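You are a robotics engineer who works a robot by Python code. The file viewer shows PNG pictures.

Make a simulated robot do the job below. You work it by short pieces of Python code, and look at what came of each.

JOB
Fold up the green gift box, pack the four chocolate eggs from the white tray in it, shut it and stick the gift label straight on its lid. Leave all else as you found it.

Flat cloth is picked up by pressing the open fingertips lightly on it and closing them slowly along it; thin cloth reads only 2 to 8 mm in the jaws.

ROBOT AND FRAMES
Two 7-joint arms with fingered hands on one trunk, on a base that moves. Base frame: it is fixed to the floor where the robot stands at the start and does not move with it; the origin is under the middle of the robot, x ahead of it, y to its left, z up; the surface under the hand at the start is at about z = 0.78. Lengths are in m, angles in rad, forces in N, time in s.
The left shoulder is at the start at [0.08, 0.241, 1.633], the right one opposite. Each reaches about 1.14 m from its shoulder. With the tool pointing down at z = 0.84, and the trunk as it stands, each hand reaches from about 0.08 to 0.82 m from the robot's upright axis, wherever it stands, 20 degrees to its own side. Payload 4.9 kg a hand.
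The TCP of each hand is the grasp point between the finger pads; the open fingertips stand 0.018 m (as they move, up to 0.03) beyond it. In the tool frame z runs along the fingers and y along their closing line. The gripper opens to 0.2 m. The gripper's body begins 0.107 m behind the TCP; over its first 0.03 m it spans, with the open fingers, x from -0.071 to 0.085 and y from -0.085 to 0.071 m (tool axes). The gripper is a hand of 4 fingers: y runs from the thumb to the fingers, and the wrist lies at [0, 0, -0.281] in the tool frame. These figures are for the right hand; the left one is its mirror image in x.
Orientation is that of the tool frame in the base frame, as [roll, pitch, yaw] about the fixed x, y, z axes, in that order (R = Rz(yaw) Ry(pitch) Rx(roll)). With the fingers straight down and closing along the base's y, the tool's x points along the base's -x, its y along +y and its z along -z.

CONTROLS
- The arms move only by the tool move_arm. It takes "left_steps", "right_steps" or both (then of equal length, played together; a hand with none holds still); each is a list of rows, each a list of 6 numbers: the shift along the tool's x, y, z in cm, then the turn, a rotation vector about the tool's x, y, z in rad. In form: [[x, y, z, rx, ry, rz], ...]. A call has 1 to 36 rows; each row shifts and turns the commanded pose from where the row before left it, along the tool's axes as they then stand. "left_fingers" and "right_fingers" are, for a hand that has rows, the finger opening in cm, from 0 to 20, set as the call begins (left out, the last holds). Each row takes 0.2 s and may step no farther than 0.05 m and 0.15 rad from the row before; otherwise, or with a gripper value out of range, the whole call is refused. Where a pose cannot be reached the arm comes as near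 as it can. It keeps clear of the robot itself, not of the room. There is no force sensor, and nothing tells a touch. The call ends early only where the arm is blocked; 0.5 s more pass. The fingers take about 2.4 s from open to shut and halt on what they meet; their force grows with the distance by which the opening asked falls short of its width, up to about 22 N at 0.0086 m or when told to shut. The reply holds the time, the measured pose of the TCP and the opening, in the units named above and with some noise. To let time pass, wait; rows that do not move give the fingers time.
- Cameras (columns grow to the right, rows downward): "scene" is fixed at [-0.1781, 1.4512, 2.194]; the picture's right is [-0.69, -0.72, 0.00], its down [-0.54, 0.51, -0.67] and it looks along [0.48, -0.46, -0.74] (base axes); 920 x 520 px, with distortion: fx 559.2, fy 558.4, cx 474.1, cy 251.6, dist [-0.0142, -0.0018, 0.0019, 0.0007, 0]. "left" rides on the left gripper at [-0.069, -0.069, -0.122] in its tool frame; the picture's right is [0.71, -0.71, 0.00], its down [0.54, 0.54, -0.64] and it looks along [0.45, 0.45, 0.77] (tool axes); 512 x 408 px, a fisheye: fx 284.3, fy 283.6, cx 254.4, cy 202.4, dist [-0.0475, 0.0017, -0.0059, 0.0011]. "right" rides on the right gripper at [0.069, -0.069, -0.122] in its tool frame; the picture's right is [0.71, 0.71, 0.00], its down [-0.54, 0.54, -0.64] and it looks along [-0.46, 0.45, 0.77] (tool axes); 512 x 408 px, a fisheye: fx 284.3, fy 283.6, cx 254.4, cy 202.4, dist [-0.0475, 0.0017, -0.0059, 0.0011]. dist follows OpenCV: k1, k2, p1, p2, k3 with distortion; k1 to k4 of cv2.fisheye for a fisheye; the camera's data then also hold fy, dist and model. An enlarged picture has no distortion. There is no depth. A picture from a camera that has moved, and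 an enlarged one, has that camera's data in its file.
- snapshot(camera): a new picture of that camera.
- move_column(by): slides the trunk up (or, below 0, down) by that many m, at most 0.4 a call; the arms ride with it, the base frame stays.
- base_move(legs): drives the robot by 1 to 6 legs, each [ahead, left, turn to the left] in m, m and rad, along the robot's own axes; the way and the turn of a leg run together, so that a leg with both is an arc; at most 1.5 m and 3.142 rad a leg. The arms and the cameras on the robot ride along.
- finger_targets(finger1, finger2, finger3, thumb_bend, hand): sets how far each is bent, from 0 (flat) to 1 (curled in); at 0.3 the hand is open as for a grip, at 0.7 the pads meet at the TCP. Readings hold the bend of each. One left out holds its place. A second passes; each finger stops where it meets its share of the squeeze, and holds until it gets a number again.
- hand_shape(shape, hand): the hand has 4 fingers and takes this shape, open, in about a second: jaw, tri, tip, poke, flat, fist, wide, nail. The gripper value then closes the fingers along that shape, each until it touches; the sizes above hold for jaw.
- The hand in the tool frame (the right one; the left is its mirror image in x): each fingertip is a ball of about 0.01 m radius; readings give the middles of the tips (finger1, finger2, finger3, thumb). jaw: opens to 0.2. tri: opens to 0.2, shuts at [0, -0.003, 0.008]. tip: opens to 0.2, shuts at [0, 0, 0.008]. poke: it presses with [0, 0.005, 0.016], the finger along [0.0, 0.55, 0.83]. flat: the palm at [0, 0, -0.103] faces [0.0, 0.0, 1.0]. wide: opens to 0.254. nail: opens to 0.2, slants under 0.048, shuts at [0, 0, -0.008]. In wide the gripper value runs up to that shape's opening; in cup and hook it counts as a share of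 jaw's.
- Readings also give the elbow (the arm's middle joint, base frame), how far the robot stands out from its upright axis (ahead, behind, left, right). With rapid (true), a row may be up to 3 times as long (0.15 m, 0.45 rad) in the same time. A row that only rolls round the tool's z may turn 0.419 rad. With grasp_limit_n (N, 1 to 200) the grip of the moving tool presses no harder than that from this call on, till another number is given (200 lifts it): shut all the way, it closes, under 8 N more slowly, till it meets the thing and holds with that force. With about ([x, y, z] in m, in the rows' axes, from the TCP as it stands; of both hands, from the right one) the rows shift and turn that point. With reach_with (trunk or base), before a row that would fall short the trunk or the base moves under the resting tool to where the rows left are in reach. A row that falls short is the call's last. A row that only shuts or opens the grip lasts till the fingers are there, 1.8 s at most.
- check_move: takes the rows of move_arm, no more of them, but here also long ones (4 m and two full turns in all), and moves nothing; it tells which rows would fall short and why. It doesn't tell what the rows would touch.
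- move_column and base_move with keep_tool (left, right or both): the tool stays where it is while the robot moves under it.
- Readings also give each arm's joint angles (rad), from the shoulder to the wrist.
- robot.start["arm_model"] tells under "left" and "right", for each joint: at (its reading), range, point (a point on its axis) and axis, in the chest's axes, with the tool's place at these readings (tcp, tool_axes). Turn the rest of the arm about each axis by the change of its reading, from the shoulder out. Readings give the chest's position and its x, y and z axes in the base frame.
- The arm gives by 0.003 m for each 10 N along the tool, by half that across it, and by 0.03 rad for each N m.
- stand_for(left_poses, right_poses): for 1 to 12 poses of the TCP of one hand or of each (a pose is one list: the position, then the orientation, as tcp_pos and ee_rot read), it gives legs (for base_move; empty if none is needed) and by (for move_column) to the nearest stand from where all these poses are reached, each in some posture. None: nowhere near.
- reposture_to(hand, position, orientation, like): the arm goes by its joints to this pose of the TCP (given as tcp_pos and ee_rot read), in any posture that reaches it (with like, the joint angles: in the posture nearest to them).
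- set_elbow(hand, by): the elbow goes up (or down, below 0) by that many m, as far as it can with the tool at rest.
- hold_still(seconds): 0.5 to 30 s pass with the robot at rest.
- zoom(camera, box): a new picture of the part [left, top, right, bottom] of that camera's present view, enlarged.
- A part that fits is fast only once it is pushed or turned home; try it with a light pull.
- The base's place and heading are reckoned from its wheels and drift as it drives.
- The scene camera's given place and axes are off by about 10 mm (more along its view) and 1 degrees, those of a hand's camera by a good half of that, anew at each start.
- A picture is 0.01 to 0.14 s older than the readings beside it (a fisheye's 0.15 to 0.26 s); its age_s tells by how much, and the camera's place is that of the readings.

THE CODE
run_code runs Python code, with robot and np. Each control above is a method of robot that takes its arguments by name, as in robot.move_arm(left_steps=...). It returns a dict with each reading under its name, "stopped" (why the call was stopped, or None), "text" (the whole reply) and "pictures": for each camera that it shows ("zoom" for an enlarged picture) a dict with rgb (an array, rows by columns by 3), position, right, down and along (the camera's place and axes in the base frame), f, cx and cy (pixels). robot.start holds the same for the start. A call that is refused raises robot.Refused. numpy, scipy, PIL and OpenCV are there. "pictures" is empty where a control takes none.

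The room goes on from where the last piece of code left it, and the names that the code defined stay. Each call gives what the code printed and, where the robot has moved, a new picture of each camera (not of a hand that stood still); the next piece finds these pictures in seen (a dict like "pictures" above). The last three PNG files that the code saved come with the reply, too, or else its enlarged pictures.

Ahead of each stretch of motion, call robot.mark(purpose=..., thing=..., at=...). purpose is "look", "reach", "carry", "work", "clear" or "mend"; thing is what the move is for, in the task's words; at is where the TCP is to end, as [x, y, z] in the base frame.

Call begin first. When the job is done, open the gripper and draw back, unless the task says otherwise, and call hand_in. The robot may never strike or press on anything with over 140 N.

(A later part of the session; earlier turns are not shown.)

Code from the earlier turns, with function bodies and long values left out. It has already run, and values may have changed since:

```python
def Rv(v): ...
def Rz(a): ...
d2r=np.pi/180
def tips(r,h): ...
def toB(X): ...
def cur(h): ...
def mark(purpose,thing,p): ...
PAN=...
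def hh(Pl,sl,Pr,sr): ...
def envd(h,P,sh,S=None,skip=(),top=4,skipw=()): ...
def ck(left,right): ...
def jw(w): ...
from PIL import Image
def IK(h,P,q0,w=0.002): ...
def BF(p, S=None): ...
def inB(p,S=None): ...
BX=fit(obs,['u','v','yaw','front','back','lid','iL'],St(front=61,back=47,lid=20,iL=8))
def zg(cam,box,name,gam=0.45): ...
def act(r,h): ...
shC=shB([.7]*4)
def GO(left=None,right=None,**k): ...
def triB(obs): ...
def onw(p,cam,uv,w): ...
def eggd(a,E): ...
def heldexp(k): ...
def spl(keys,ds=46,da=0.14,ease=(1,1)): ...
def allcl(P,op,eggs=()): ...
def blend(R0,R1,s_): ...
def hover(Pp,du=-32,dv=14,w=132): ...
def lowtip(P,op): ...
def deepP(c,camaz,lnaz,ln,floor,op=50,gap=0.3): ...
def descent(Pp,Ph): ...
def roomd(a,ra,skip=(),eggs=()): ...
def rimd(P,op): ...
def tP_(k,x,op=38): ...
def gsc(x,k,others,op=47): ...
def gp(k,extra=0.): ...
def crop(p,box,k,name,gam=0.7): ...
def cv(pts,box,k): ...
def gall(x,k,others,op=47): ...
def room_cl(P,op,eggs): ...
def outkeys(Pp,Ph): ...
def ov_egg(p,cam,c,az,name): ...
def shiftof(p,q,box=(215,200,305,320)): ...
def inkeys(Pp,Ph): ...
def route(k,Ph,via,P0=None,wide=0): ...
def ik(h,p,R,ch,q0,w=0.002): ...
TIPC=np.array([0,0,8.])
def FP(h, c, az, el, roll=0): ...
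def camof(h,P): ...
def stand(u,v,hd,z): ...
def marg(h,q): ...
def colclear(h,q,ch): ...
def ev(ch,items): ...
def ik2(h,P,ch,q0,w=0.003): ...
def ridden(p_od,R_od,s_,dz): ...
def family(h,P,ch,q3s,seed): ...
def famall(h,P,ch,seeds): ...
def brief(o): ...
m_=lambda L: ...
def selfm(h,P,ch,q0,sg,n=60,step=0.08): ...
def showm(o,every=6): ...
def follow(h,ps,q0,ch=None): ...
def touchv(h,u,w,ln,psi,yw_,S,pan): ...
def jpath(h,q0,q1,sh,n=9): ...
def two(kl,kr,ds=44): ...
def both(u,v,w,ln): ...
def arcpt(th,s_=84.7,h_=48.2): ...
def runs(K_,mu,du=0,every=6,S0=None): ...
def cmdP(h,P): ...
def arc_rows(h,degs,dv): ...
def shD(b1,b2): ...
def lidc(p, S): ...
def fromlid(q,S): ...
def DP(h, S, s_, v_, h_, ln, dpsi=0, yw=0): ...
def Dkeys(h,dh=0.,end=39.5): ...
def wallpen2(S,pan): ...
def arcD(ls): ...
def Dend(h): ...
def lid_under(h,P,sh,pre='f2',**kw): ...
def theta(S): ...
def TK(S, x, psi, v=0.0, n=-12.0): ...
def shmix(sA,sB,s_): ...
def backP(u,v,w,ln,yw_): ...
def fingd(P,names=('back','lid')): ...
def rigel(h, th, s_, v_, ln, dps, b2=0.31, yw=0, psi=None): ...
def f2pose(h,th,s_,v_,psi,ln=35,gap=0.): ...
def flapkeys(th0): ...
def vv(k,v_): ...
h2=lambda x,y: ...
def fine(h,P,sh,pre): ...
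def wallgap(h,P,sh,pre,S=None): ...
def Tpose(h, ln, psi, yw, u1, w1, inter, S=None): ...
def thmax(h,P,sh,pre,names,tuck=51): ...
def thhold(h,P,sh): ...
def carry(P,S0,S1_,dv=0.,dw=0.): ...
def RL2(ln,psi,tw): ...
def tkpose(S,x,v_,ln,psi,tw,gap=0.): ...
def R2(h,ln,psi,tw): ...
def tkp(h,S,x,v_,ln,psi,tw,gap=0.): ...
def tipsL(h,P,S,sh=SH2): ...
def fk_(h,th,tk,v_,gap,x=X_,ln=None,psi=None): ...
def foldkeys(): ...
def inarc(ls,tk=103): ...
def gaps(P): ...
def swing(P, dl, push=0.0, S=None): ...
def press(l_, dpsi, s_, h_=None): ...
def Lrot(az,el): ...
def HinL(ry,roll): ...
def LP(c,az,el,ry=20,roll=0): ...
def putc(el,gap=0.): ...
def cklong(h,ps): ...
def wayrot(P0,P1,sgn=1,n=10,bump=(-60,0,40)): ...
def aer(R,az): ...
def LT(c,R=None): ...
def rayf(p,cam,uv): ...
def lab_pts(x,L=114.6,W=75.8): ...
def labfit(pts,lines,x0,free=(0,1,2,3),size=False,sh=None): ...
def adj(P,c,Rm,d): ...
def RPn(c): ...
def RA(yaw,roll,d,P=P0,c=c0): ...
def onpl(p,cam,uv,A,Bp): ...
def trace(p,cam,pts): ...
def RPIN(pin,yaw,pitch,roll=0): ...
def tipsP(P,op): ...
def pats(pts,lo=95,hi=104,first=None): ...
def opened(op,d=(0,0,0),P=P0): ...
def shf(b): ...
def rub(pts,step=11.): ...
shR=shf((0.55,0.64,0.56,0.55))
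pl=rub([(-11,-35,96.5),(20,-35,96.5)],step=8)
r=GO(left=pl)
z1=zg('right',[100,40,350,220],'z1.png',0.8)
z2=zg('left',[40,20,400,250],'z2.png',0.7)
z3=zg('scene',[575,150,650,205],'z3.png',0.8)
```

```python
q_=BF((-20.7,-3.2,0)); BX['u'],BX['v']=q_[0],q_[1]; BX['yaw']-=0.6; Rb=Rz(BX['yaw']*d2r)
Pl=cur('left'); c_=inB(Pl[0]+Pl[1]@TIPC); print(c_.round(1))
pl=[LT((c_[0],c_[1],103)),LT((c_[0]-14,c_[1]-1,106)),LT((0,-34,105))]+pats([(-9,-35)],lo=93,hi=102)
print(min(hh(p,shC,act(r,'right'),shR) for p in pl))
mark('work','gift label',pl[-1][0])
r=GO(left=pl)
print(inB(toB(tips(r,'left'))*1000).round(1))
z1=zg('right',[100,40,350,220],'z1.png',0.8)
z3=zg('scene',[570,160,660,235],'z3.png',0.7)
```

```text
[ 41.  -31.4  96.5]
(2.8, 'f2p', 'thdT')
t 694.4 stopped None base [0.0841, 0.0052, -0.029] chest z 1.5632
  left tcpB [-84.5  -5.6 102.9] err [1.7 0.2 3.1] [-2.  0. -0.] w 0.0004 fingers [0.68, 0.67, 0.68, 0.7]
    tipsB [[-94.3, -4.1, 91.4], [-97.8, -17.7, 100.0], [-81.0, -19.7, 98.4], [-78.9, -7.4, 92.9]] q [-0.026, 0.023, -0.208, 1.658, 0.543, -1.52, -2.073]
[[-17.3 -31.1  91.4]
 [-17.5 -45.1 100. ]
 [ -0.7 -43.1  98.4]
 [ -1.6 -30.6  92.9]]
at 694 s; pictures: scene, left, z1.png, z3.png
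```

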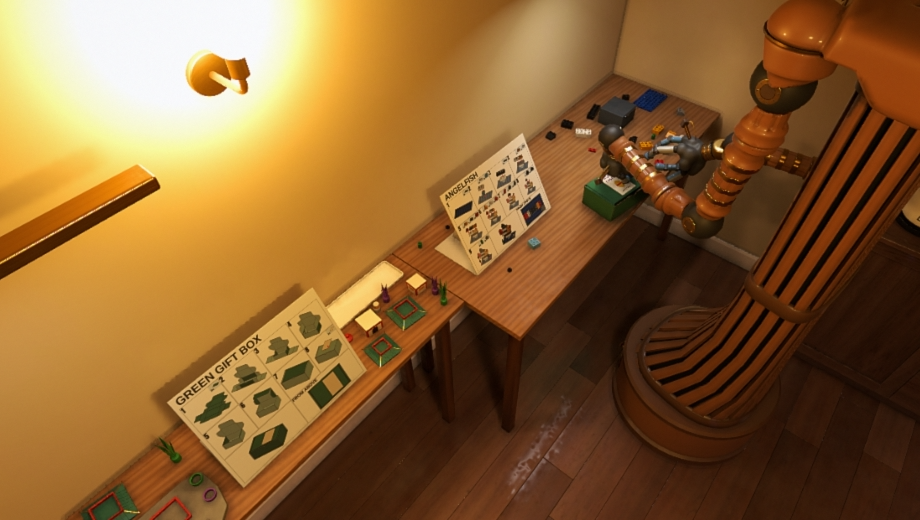

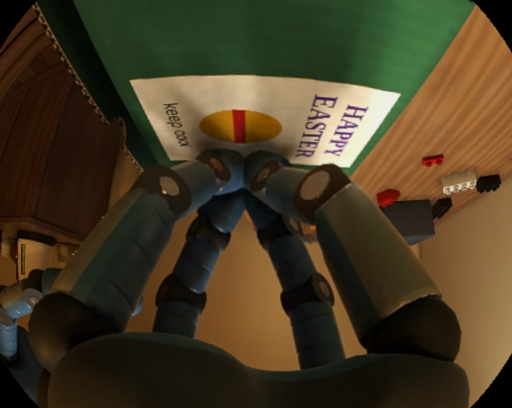

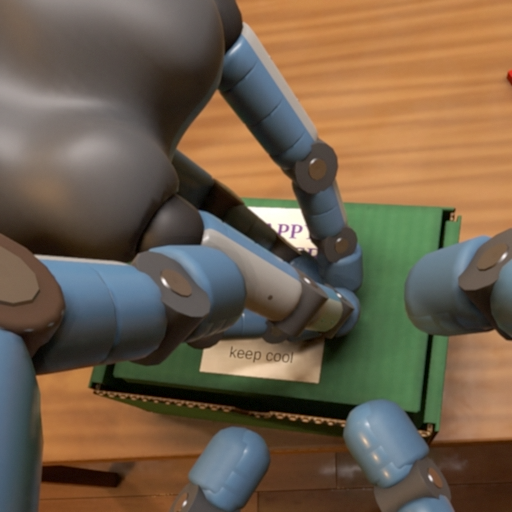

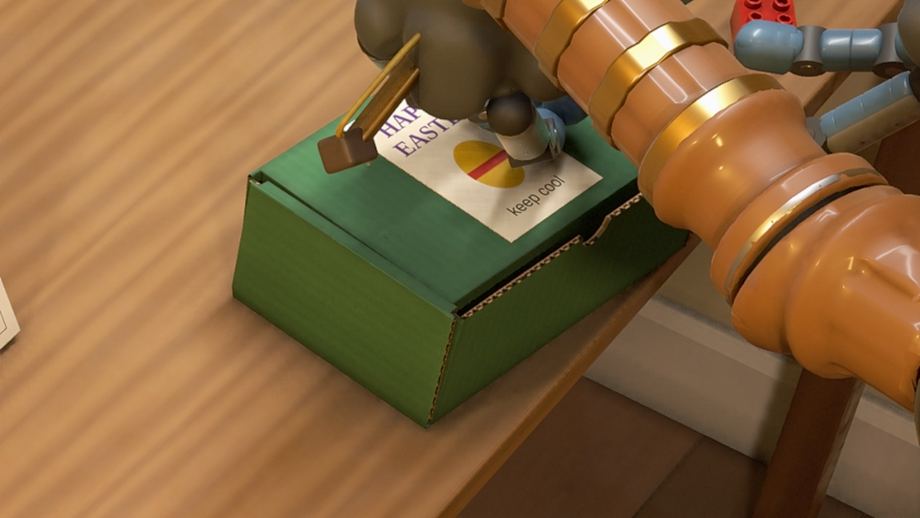

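```python
R0_=cur('right')[1]; cR=inB(cur('right')[0]+R0_@TIPC); print(cR.round(1))
def RQ(c): return (BF(c)-R0_@TIPC,R0_)
pl=[LT((-9,-35,102))]+pats([(-9,-19),(-9,-3),(-9,13),(-9,28)],lo=94,hi=102)+[LT((-9,28,102)),LT((-25,28,103))]+pats([(-40,28),(-40,13),(-40,-3)],lo=92.5,hi=101)
print(len(pl))
pr=spl([cur('right'),RQ((-122,-58,160)),RQ((-122,-35,100)),RQ((-108,-8,52)),RQ((-95,-3,40))],ds=24)
print(len(pr))
prr=pr+[pr[-1]]*(len(pl)-len(pr))
print([hh(a_,shC,b_,shR)[0] for a_,b_ in zip(pl,prr)][:14],min(hh(a_,shC,b_,jw(0)) for a_,b_ in zip(pl,prr)))
print([envd('right',p,jw(0),top=1)[0] for p in pr])
print([envd('right',p,shR,top=1)[0][0] for p in pr])
print([hh(LT((-40,v,w)),shC,pr[-1],jw(0)) for v in (-35,-19) for w in (92,102)])
print(ck(pl,pr)); print(ck(None,pr+[RQ((-50,-3,40))]))
print(IK('right',pr[-1],r['right_joint angles']),IK('right',RQ((-50,-3,40)),r['right_joint angles']))
print([envd('right',RQ((u,-3,40)),jw(0),top=2) for u in (-90,-85,-80)])
```

```text
[-88.4 -58.5 185.9]
36
10
[9.9, 28.9, 38.1, 37.7, 40.8, 48.8, 47.7, 40.3, 33.5, 29.3, 32.1, 33.1, 31.4, 30.4] (20.7, 'f1m', 'thm')
[(91.4, 'f2dT', 'front'), (89.4, 'f2dT', 'front'), (80.9, 'f2dT', 'front'), (65.7, 'f2dT', 'front'), (52.2, 'f1dT', 'front'), (40.2, 'f1dT', 'front'), (32.3, 'f1dT', 'front'), (25.1, 'f1d', 'front'), (16.3, 'f1d', 'front'), (9.6, 'f1d', 'front')]
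[84.1, 83.5, 77.1, 64.0, 53.9, 35.6, 19.1, 5.3, -3.5, -10.3]
[(21.8, 'f1m', 'thm'), (26.1, 'f1p', 'thp'), (19.1, 'f1m', 'thm'), (24.9, 'f1m', 'thm')]
right hand would fall short: row 8, 9 (row 8: the arm would meet the robot's body; short by 0.013 m and 0.0 rad; another posture of the arm reaches the last pose; with reach_with the robot looks for a place from which the rows are in reach)
right hand would fall short: row 8, 9 (row 8: the arm would meet the robot's body; short by 0.013 m and 0.0 rad; another posture of the arm reaches the last pose; with reach_with the robot looks for a place from which the rows are in reach)
(array([ 0.2 , -0.56, -0.51,  1.73, -0.48, -0.35,  2.77]), np.float64(0.0), np.float64(0.0), array([-768.,    6.,  386.])) (array([ 0.16, -0.45, -0.52,  1.69, -0.47, -0.41,  2.83]), np.float64(0.0), np.float64(0.0), array([-731.,  -18.,  366.]))
[[(4.6, 'f1d', 'front'), (11.5, 'f1d', 'tuck')], [(-0.4, 'f1d', 'front'), (6.5, 'f1d', 'tuck')], [(-5.4, 'f1d', 'front'), (1.5, 'f1d', 'tuck')]]
at 694 s; pictures: scene
```

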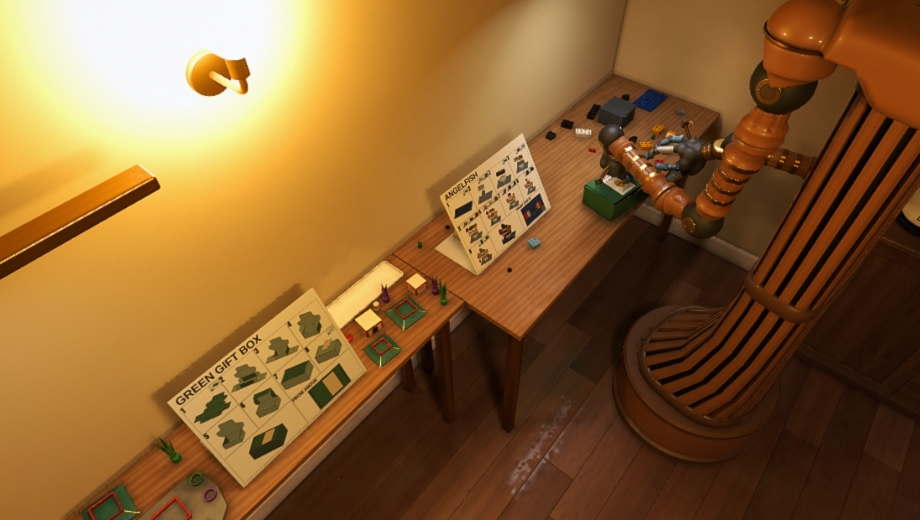

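```python
def RQ(c,yw=0,pt=0):
    R=Rb@Rz(yw*d2r)@Rv([0,pt*d2r,0])@Rb.T@R0_; return (BF(c)-R@TIPC,R)
for yw,pt in [(10,0),(15,-8),(20,-8),(20,0),(25,-10)]:
    pr=spl([cur('right'),RQ((-118,-58,160),yw*0.2,pt*0.2),RQ((-120,-38,100),yw*0.6,pt*0.6),RQ((-110,-15,52),yw*0.95,pt*0.95),RQ((-98,-8,40),yw,pt)],ds=24)
    print(yw,pt,ck(None,pr+[RQ((-55,-8,40),yw,pt)])[:110],IK('right',pr[-1],r['right_joint angles']),envd('right',pr[-1],jw(0),top=3))
```

```text
10 0 every row is in reach (array([-0.19, -0.5 , -0.27,  1.77, -0.2 , -0.38,  2.62]), np.float64(0.0), np.float64(0.0), array([-768.,  -79.,  372.])) [(10.0, 'f1m', 'front'), (17.2, 'f1d', 'tuck'), (20.6, 'f1m', 'lid')]
15 -8 every row is in reach (array([-0.35, -0.5 , -0.15,  1.69, -0.2 , -0.16,  2.63]), np.float64(0.0), np.float64(0.0), array([-768., -114.,  372.])) [(10.8, 'f1d', 'front'), (17.7, 'f1d', 'tuck'), (21.9, 'f1m', 'lid')]
20 -8 every row is in reach (array([-0.6 , -0.49,  0.  ,  1.69, -0.1 , -0.16,  2.61]), np.float64(0.0), np.float64(0.0), array([-755., -161.,  370.])) [(9.1, 'f1m', 'front'), (16.4, 'f1m', 'tuck'), (19.8, 'f1m', 'lid')]
20 0 every row is in reach (array([-0.53, -0.47, -0.02,  1.77,  0.09, -0.39,  2.4 ]), np.float64(0.0), np.float64(0.0), array([-753., -147.,  368.])) [(5.6, 'f1m', 'front'), (12.9, 'f1m', 'tuck'), (16.5, 'f1m', 'lid')]
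25 -10 every row is in reach (array([-0.84, -0.5 ,  0.15,  1.67, -0.09, -0.1 ,  2.66]), np.float64(0.0), np.float64(0.0), array([-737., -206.,  373.])) [(7.8, 'f1m', 'front'), (15.0, 'f1m', 'tuck'), (18.5, 'f1m', 'lid')]
at 694 s; pictures: scene
```

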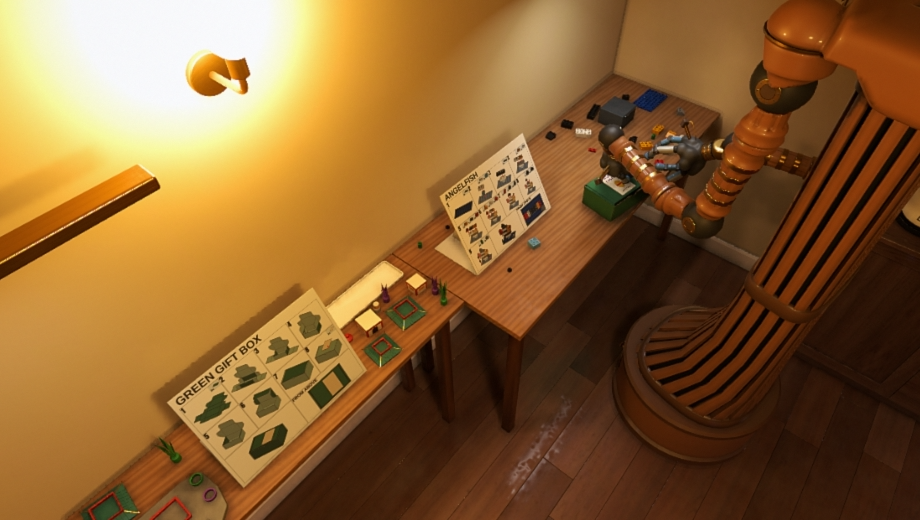

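```python
yw,pt=10,-4
pr=spl([cur('right'),RQ((-118,-58,160),yw*0.2,pt*0.2),RQ((-120,-36,100),yw*0.6,pt*0.6),RQ((-110,-10,50),yw*0.95,pt*0.95),RQ((-99,-2,35),yw,pt)],ds=24)
prr=pr+[pr[-1]]*(len(pl)-len(pr))
print(min(hh(a_,shC,b_,shR) for a_,b_ in zip(pl,prr)),envd('right',pr[-1],jw(0),top=4),envd('right',pr[-1],jw(0),top=1,skipw=tuple(PAN)))
mark('work','gift label',pl[-1][0])
r=GO(left=pl,right=pr,rf=0)
print(inB(toB(tips(r,'left'))*1000).round(1))
z2=zg('left',[100,20,460,250],'z2.png',0.7)
z3=zg('scene',[570,160,660,235],'z3.png',0.7)
```

```text
(9.8, 'f2p', 'thdT') [(12.2, 'f1d', 'front'), (19.0, 'f1d', 'tuck'), (20.8, 'f2dT', 'table'), (25.1, 'f1m', 'lid')] [(20.8, 'f2dT', 'table')]
t 701.6 stopped None base [0.0841, 0.0052, -0.029] chest z 1.5626
  left tcpB [-107.4   32.6  100.9] err [ 1.3 -0.1  1.6] [-1. -5.  4.] w 0.0004 fingers [0.68, 0.67, 0.68, 0.7]
    tipsB [[-117.1, 34.0, 89.3], [-120.6, 20.5, 98.0], [-103.8, 18.5, 96.4], [-101.7, 30.8, 90.9]] q [0.005, -0.061, -0.173, 1.744, 0.534, -1.559, -2.129]
  right tcpB [-174.    42.4   39. ] err [-0.8 -0.3 -0.5] [1. 6. 0.] w 0.0 wide [0.68, 0.71, 0.68, 0.7]
    tipsB [[-160.7, 34.6, 38.8], [-169.6, 38.8, 29.6], [-170.4, 52.9, 28.1], [-164.8, 48.7, 40.1]] q [-0.079, -0.525, -0.319, 1.721, -0.187, -0.253, 2.527]
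[[-48.6   0.5  89.3]
 [-48.8 -13.5  98. ]
 [-31.9 -11.4  96.4]
 [-32.9   1.   90.9]]
at 702 s; pictures: scene, right, left, z2.png, z3.png
```

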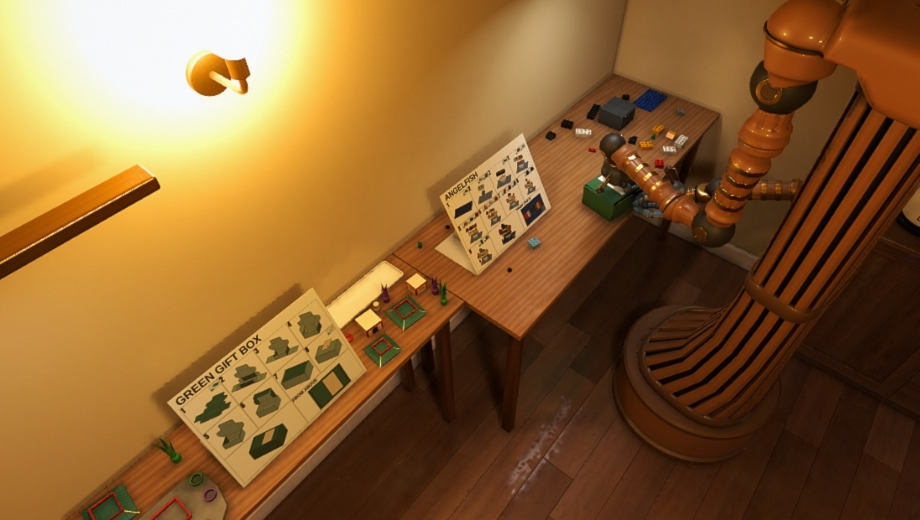

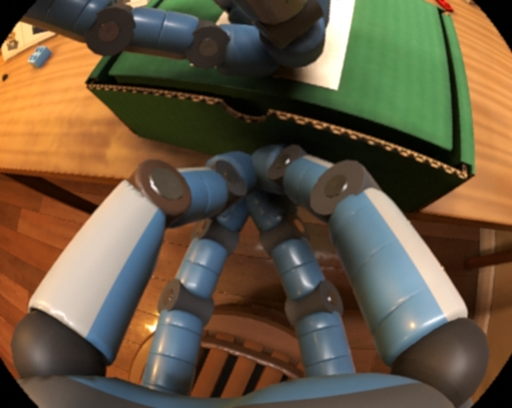

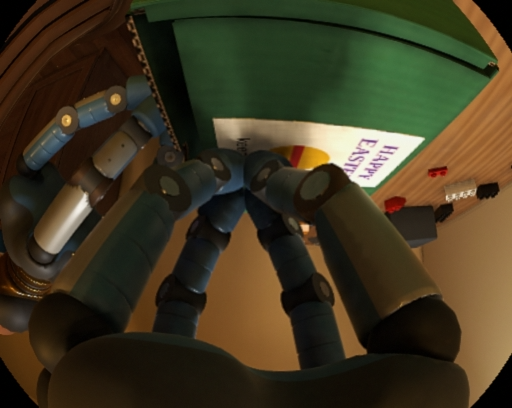

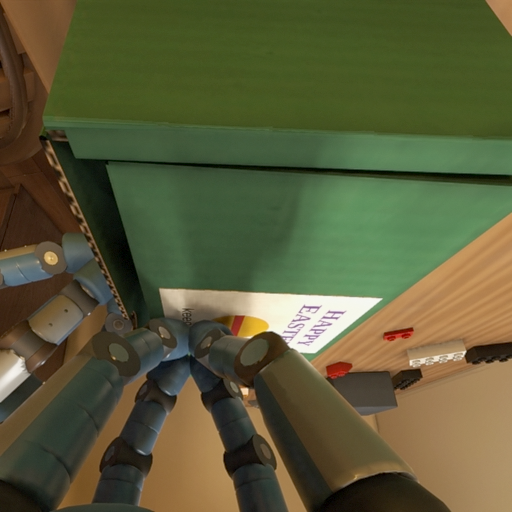

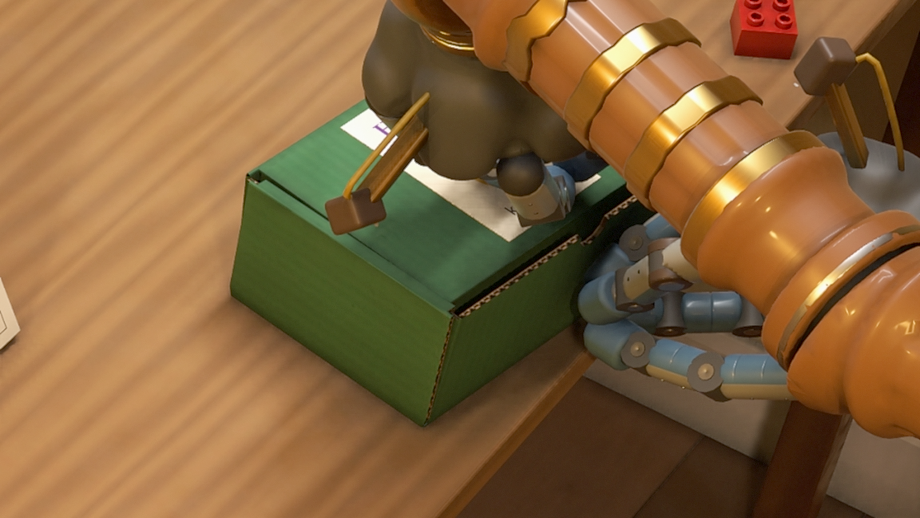

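```python
pa=[LT((-40,-3,101))]+pats([(-40,-19),(-40,-35)],lo=92.5,hi=101)
up=spl([pa[-1],LT((-40,-32,112)),LT((-30,0,150)),LT((-20,60,190))],ds=30)
pl=pa+up
Pq=cur('right')
push_=[RQ((u,-2,35),yw,pt) for u in (-95,-89,-83,-76,-69,-62,-56,-52)]
pr=[Pq]*(len(pa)+2)+push_
n=max(len(pl),len(pr)); pl+= [pl[-1]]*(n-len(pl)); pr+=[pr[-1]]*(n-len(pr))
print(n,min(hh(a_,shC,b_,jw(0)) for a_,b_ in zip(pl,pr)),envd('left',pl[-1],shC,top=3),envd('left',pl[-1],jw(120),top=3))
mark('work','gift label',pa[-1][0])
r=GO(left=pa,quiet=True)
mark('mend','green gift box',pr[-1][0])
r=GO(left=pl[len(pa):],right=pr[len(pa):])
z2=zg('left',[60,40,400,280],'z2.png',0.7)
z3=zg('scene',[560,150,660,230],'z3.png',0.7)
```

```text
20 (27.3, 'f1d', 'f1m') [(94.9, 'thdT', 'lid'), (99.1, 'thd', 'sL'), (100.0, 'thd', 'dL')] [(71.8, 'thdT', 'sL'), (72.5, 'thdT', 'lid'), (73.3, 'thdT', 'iL')]
t 706.2 stopped None base [0.0841, 0.0052, -0.029] chest z 1.5625
  left tcpB [-73.7  90.6 196.7] err [ 0.5  1.5 -0.1] [1. 0. 3.] w 0.0006 fingers [0.68, 0.67, 0.68, 0.7]
    tipsB [[-83.4, 92.3, 184.4], [-86.9, 78.5, 193.8], [-70.1, 76.5, 192.2], [-67.2, 89.2, 185.0]] q [0.066, -0.012, -0.096, 1.925, 0.576, -1.824, -2.121]
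  right tcpB [-128.8   29.9   40.3] err [-1.2 -1.5  0.8] [1. 6. 0.] w 0.0 wide [0.69, 0.71, 0.68, 0.7]
    tipsB [[-115.5, 22.2, 40.1], [-124.3, 26.3, 30.9], [-125.2, 40.5, 29.4], [-119.5, 36.3, 41.4]] q [-0.115, -0.431, -0.295, 1.682, -0.166, -0.298, 2.548]
at 707 s; pictures: scene, right, left, z2.png, z3.png
```

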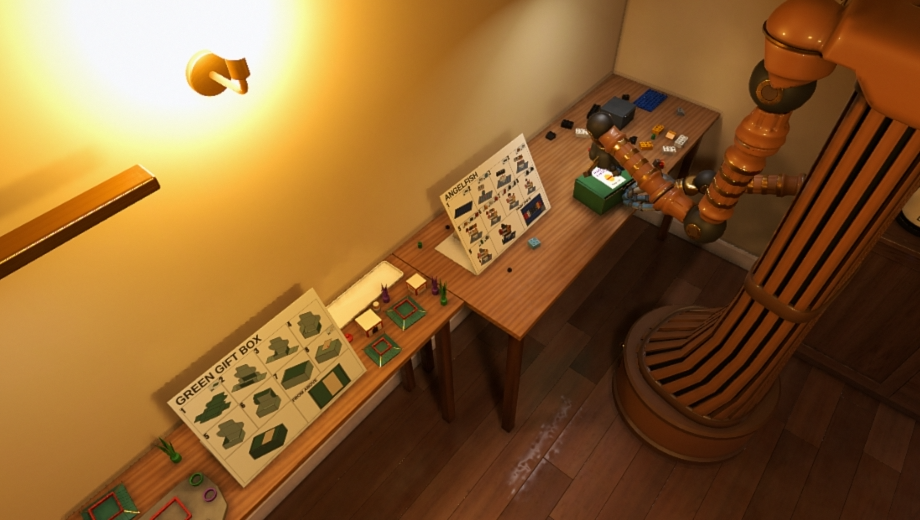

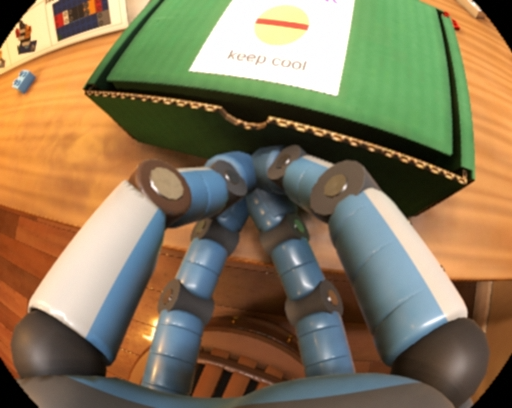

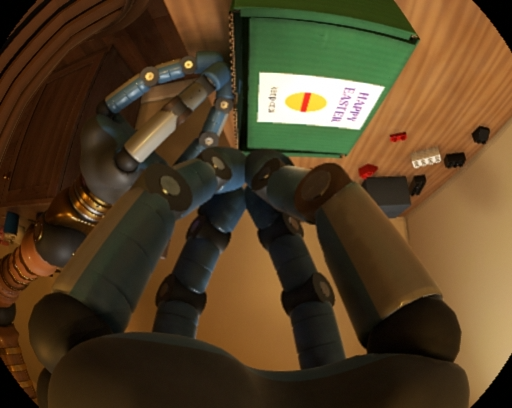

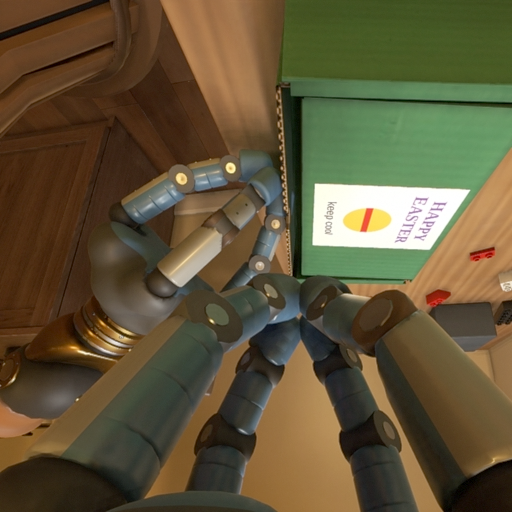

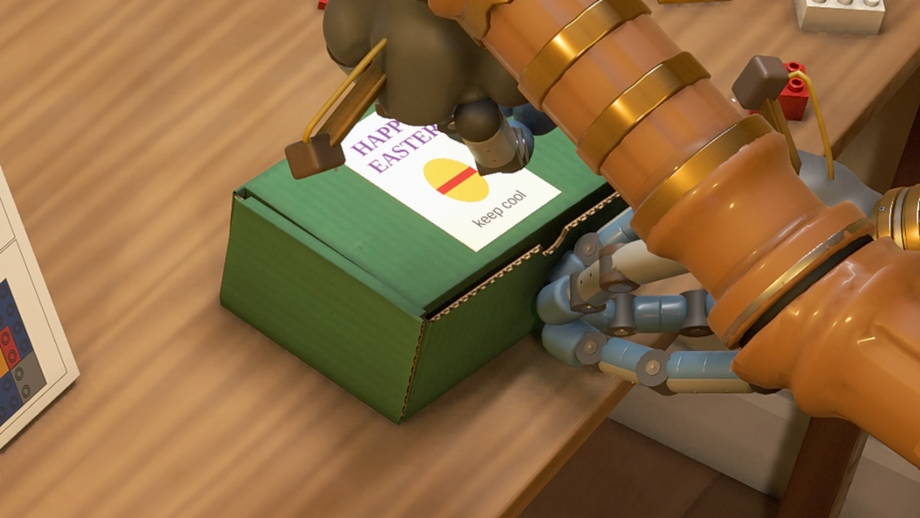

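```python
zr=zg('right',[70,0,490,230],'zr.png',0.7)
kR=[cur('right'),RQ((-72,-4,42),yw,pt),RQ((-105,-25,85),yw,pt),RQ((-110,-80,170),yw,pt+8),RQ((-95,-130,250),yw,pt+18)]
pr=spl(kR,ds=38)
kL=[cur('left'),LT((-25,75,230)),LT((-45,105,290))]
pl=spl(kL,ds=22)
print(len(pr),len(pl),ck(pl,pr))
k=4
print([envd('right',p,jw(0),top=1)[0][0] for p in pr],[envd('right',p,jw(120),top=1)[0][0] for p in pr],envd('left',pl[-1],jw(120),top=2))
n=max(len(pl),len(pr)); pl+= [pl[-1]]*(n-len(pl)); pr+=[pr[-1]]*(n-len(pr))
print([hh(a_,jw(120),b_,jw(120))[0] for a_,b_ in zip(pl,pr)],[inB(p[0]+p[1]@TIPC).round(0).tolist() for p in pr])
```

```text
10 7 every row is in reach
[-12.0, -3.0, 15.8, 36.1, 56.0, 78.5, 102.7, 128.3, 147.6, 159.0] [-12.0, -5.4, 20.3, 44.5, 49.6, 64.8, 88.0, 116.5, 137.8, 150.2] [(176.0, 'thdT', 'sL'), (177.2, 'thdT', 'oL')]
[50.8, 67.9, 79.4, 75.5, 76.8, 81.4, 88.5, 98.5, 108.2, 114.9] [[-65.0, -3.0, 39.0], [-84.0, -9.0, 51.0], [-102.0, -21.0, 77.0], [-110.0, -37.0, 106.0], [-112.0, -56.0, 134.0], [-111.0, -75.0, 162.0], [-107.0, -93.0, 191.0], [-102.0, -111.0, 219.0], [-98.0, -123.0, 239.0], [-95.0, -130.0, 250.0]]
at 707 s; pictures: scene, zr.png
```

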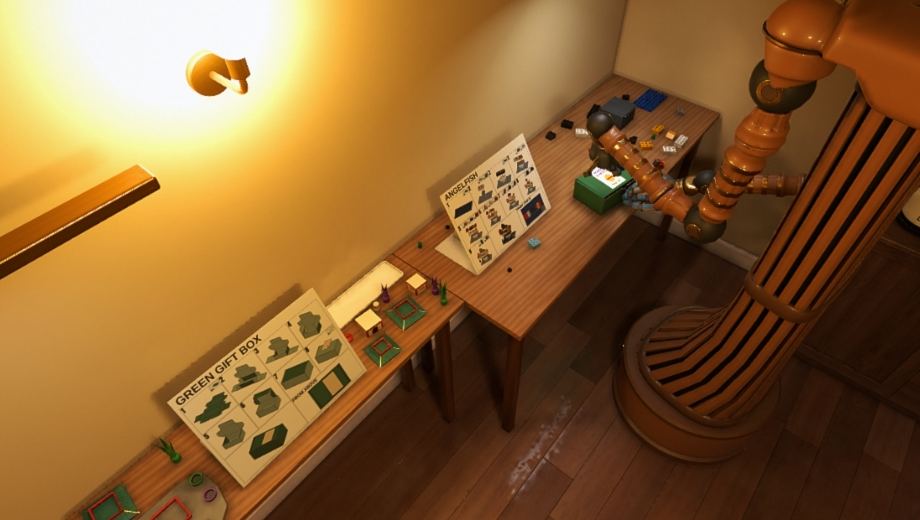

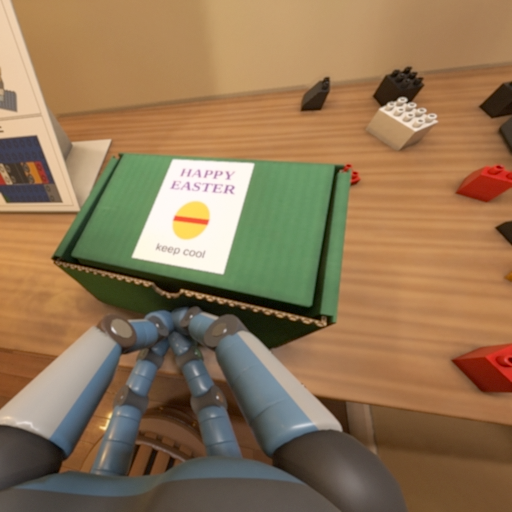

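```python
mark('clear','green gift box',pr[-1][0])
p1=[RQ((-60,-2,36),yw,pt),RQ((-74,-4,42),yw,pt)]
r=GO(right=p1,quiet=True)
pr=spl([cur('right')]+kR[2:],ds=38); pl=spl(kL,ds=20)
r=GO(left=pl,right=pr,lf=14,rf=14)
z1=zg('right',[40,20,360,260],'z1.png',0.9)
z2=zg('left',[130,30,430,260],'z2.png',0.9)
z3=zg('scene',[560,155,650,222],'z3.png',0.9)
```

```text
t 715.5 stopped None base [0.0841, 0.0052, -0.029] chest z 1.5624
  left tcpB [-87.  138.2 295.2] err [ 0.7 -0.6 -1.6] [1. 0. 3.] w 0.1393 wide [0.42, 0.42, 0.42, 0.43]
    tipsB [[-132.2, 193.0, 258.4], [-153.0, 99.8, 318.4], [-44.2, 74.3, 318.5], [-23.0, 167.1, 258.8]] q [-1.689, -0.501, 1.449, 2.149, 1.025, -1.682, -1.67]
  right tcpB [-197.4  -85.3  258.3] err [ 0.8 -2.5  2. ] [-6.  1.  4.] w 0.1404 wide [0.42, 0.42, 0.42, 0.42]
    tipsB [[-145.7, -144.0, 277.4], [-237.0, -136.3, 209.4], [-238.2, -24.5, 226.9], [-149.1, -32.5, 294.5]] q [-0.344, -0.517, 0.103, 2.438, 0.19, -1.264, 2.396]
at 715 s; pictures: scene, right, left, z1.png, z2.png, z3.png
```

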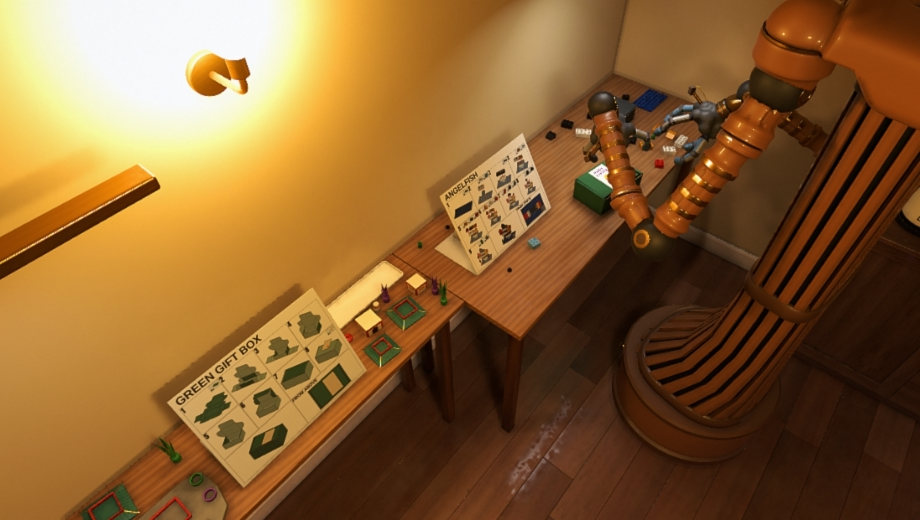

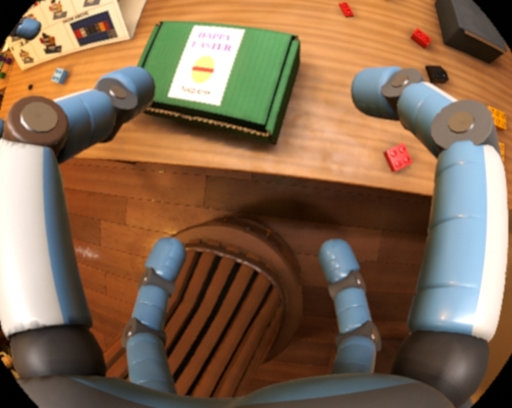

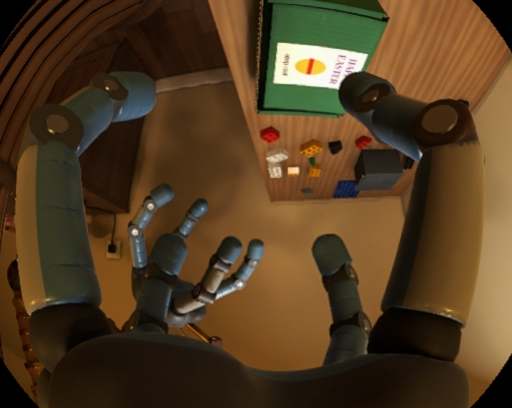

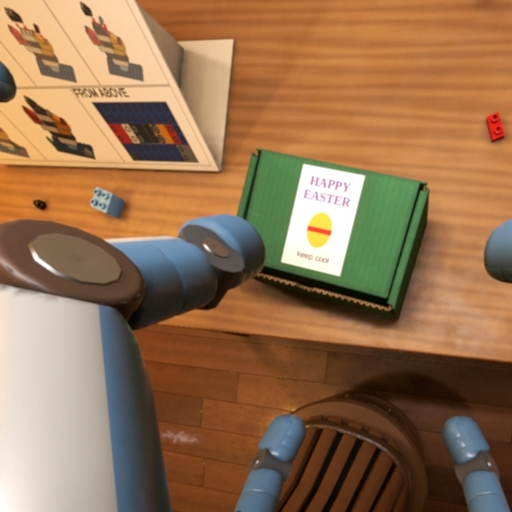

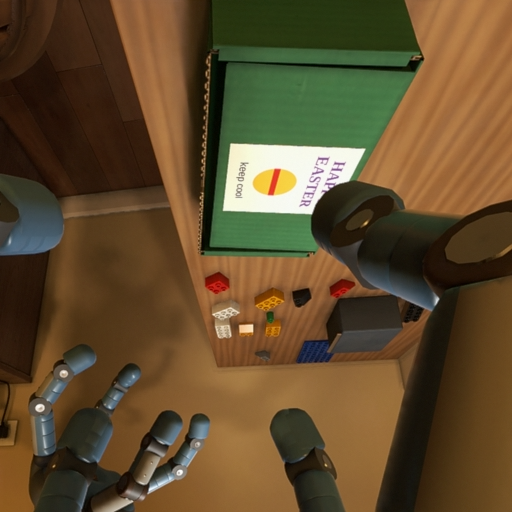

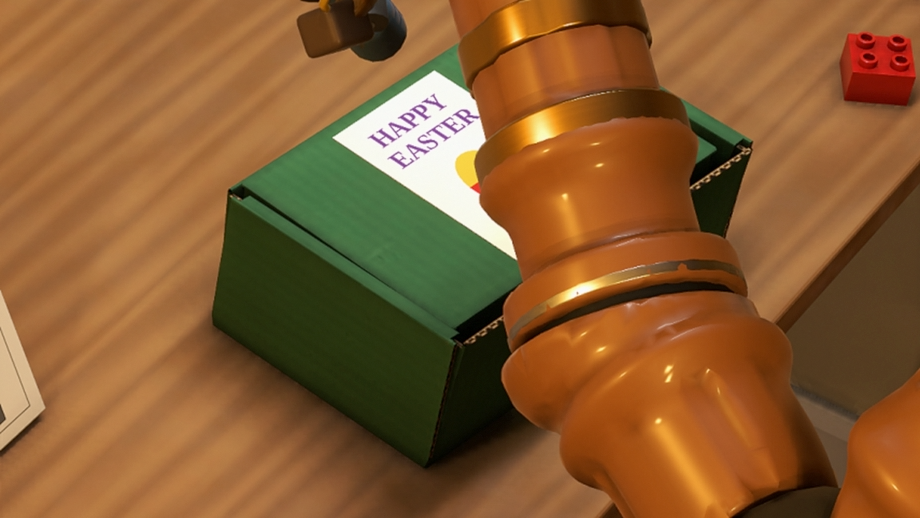

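```python
s0=robot.start['pictures']['scene']['rgb']; s1=robot.snapshot(camera='scene')['pictures']['scene']['rgb']
box=(300,60,740,380)
A_=Image.fromarray(s0).crop(box).resize((880,640),Image.LANCZOS); B_=Image.fromarray(s1).crop(box).resize((880,640),Image.LANCZOS)
M=Image.new('RGB',(1760,640)); M.paste(A_,(0,0)); M.paste(B_,(880,0)); M.save('cmp.png')
za=zg('right',[130,10,320,150],'za.png',1.0)
zb=zg('scene',[170,280,370,490],'zb.png',0.8)
```

```text
at 715 s; pictures: cmp.png, za.png, zb.png
```

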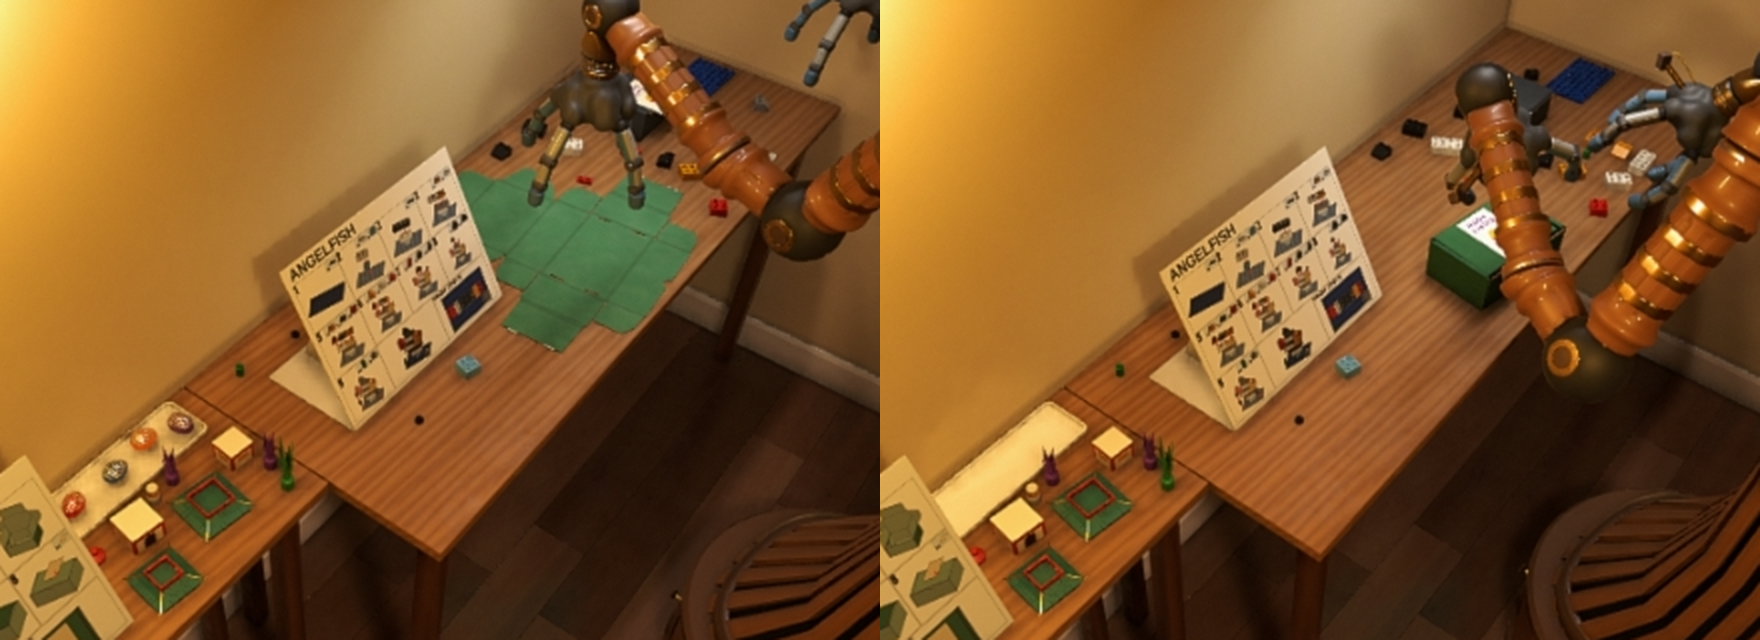

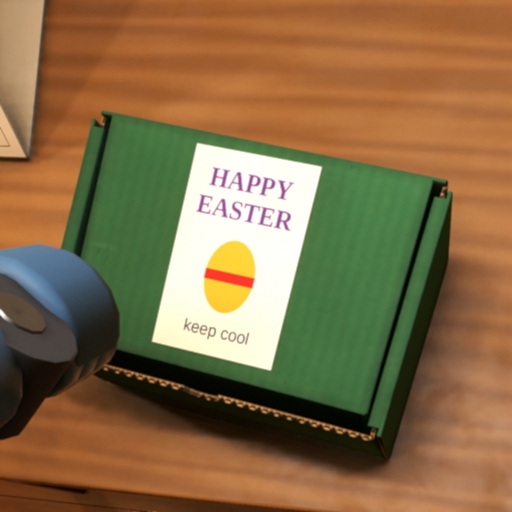

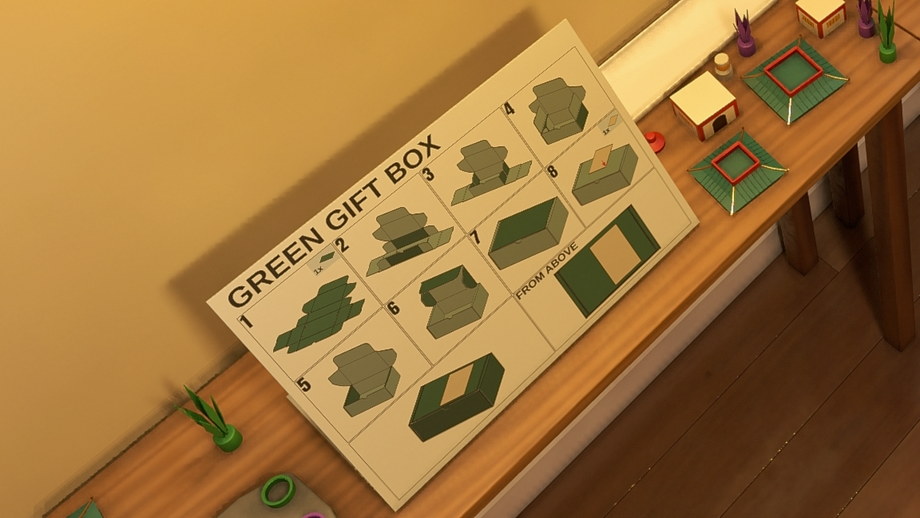

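```python
W_=lambda uv,w: onw(za,'right',uv,w)
fl_,fr_,nl_,nr_=W_((197,143),82),W_((322,166),82),W_((152,342),77),W_((271,370),77)
l0,l1=W_((104,112),82),W_((447,181),82)
an=lambda a_,b_: np.degrees(np.arctan2((b_-a_)[1],(b_-a_)[0]))
print('far edge',an(fr_,fl_)-an(l1,l0),'near edge',an(nr_,nl_)-an(l1,l0),'sides',an(nl_,fl_)+90-an(l1,l0),an(nr_,fr_)+90-an(l1,l0))
print('size',np.linalg.norm(fl_-fr_),np.linalg.norm(fl_-nl_),'off centre',((fl_+fr_)/2-(l0+l1)/2)@((l0-l1)/np.linalg.norm(l0-l1)))
```

```text
far edge 1.0321639396765505 near edge 1.2124373299042475 sides 0.596322124977064 0.6692629924444304
size 76.52300307750606 114.90104438167653 off centre 4.068290104511559
at 715 s; pictures: none, as the robot has not moved
```

Request:
hand_in()

```text
Handed in.
```

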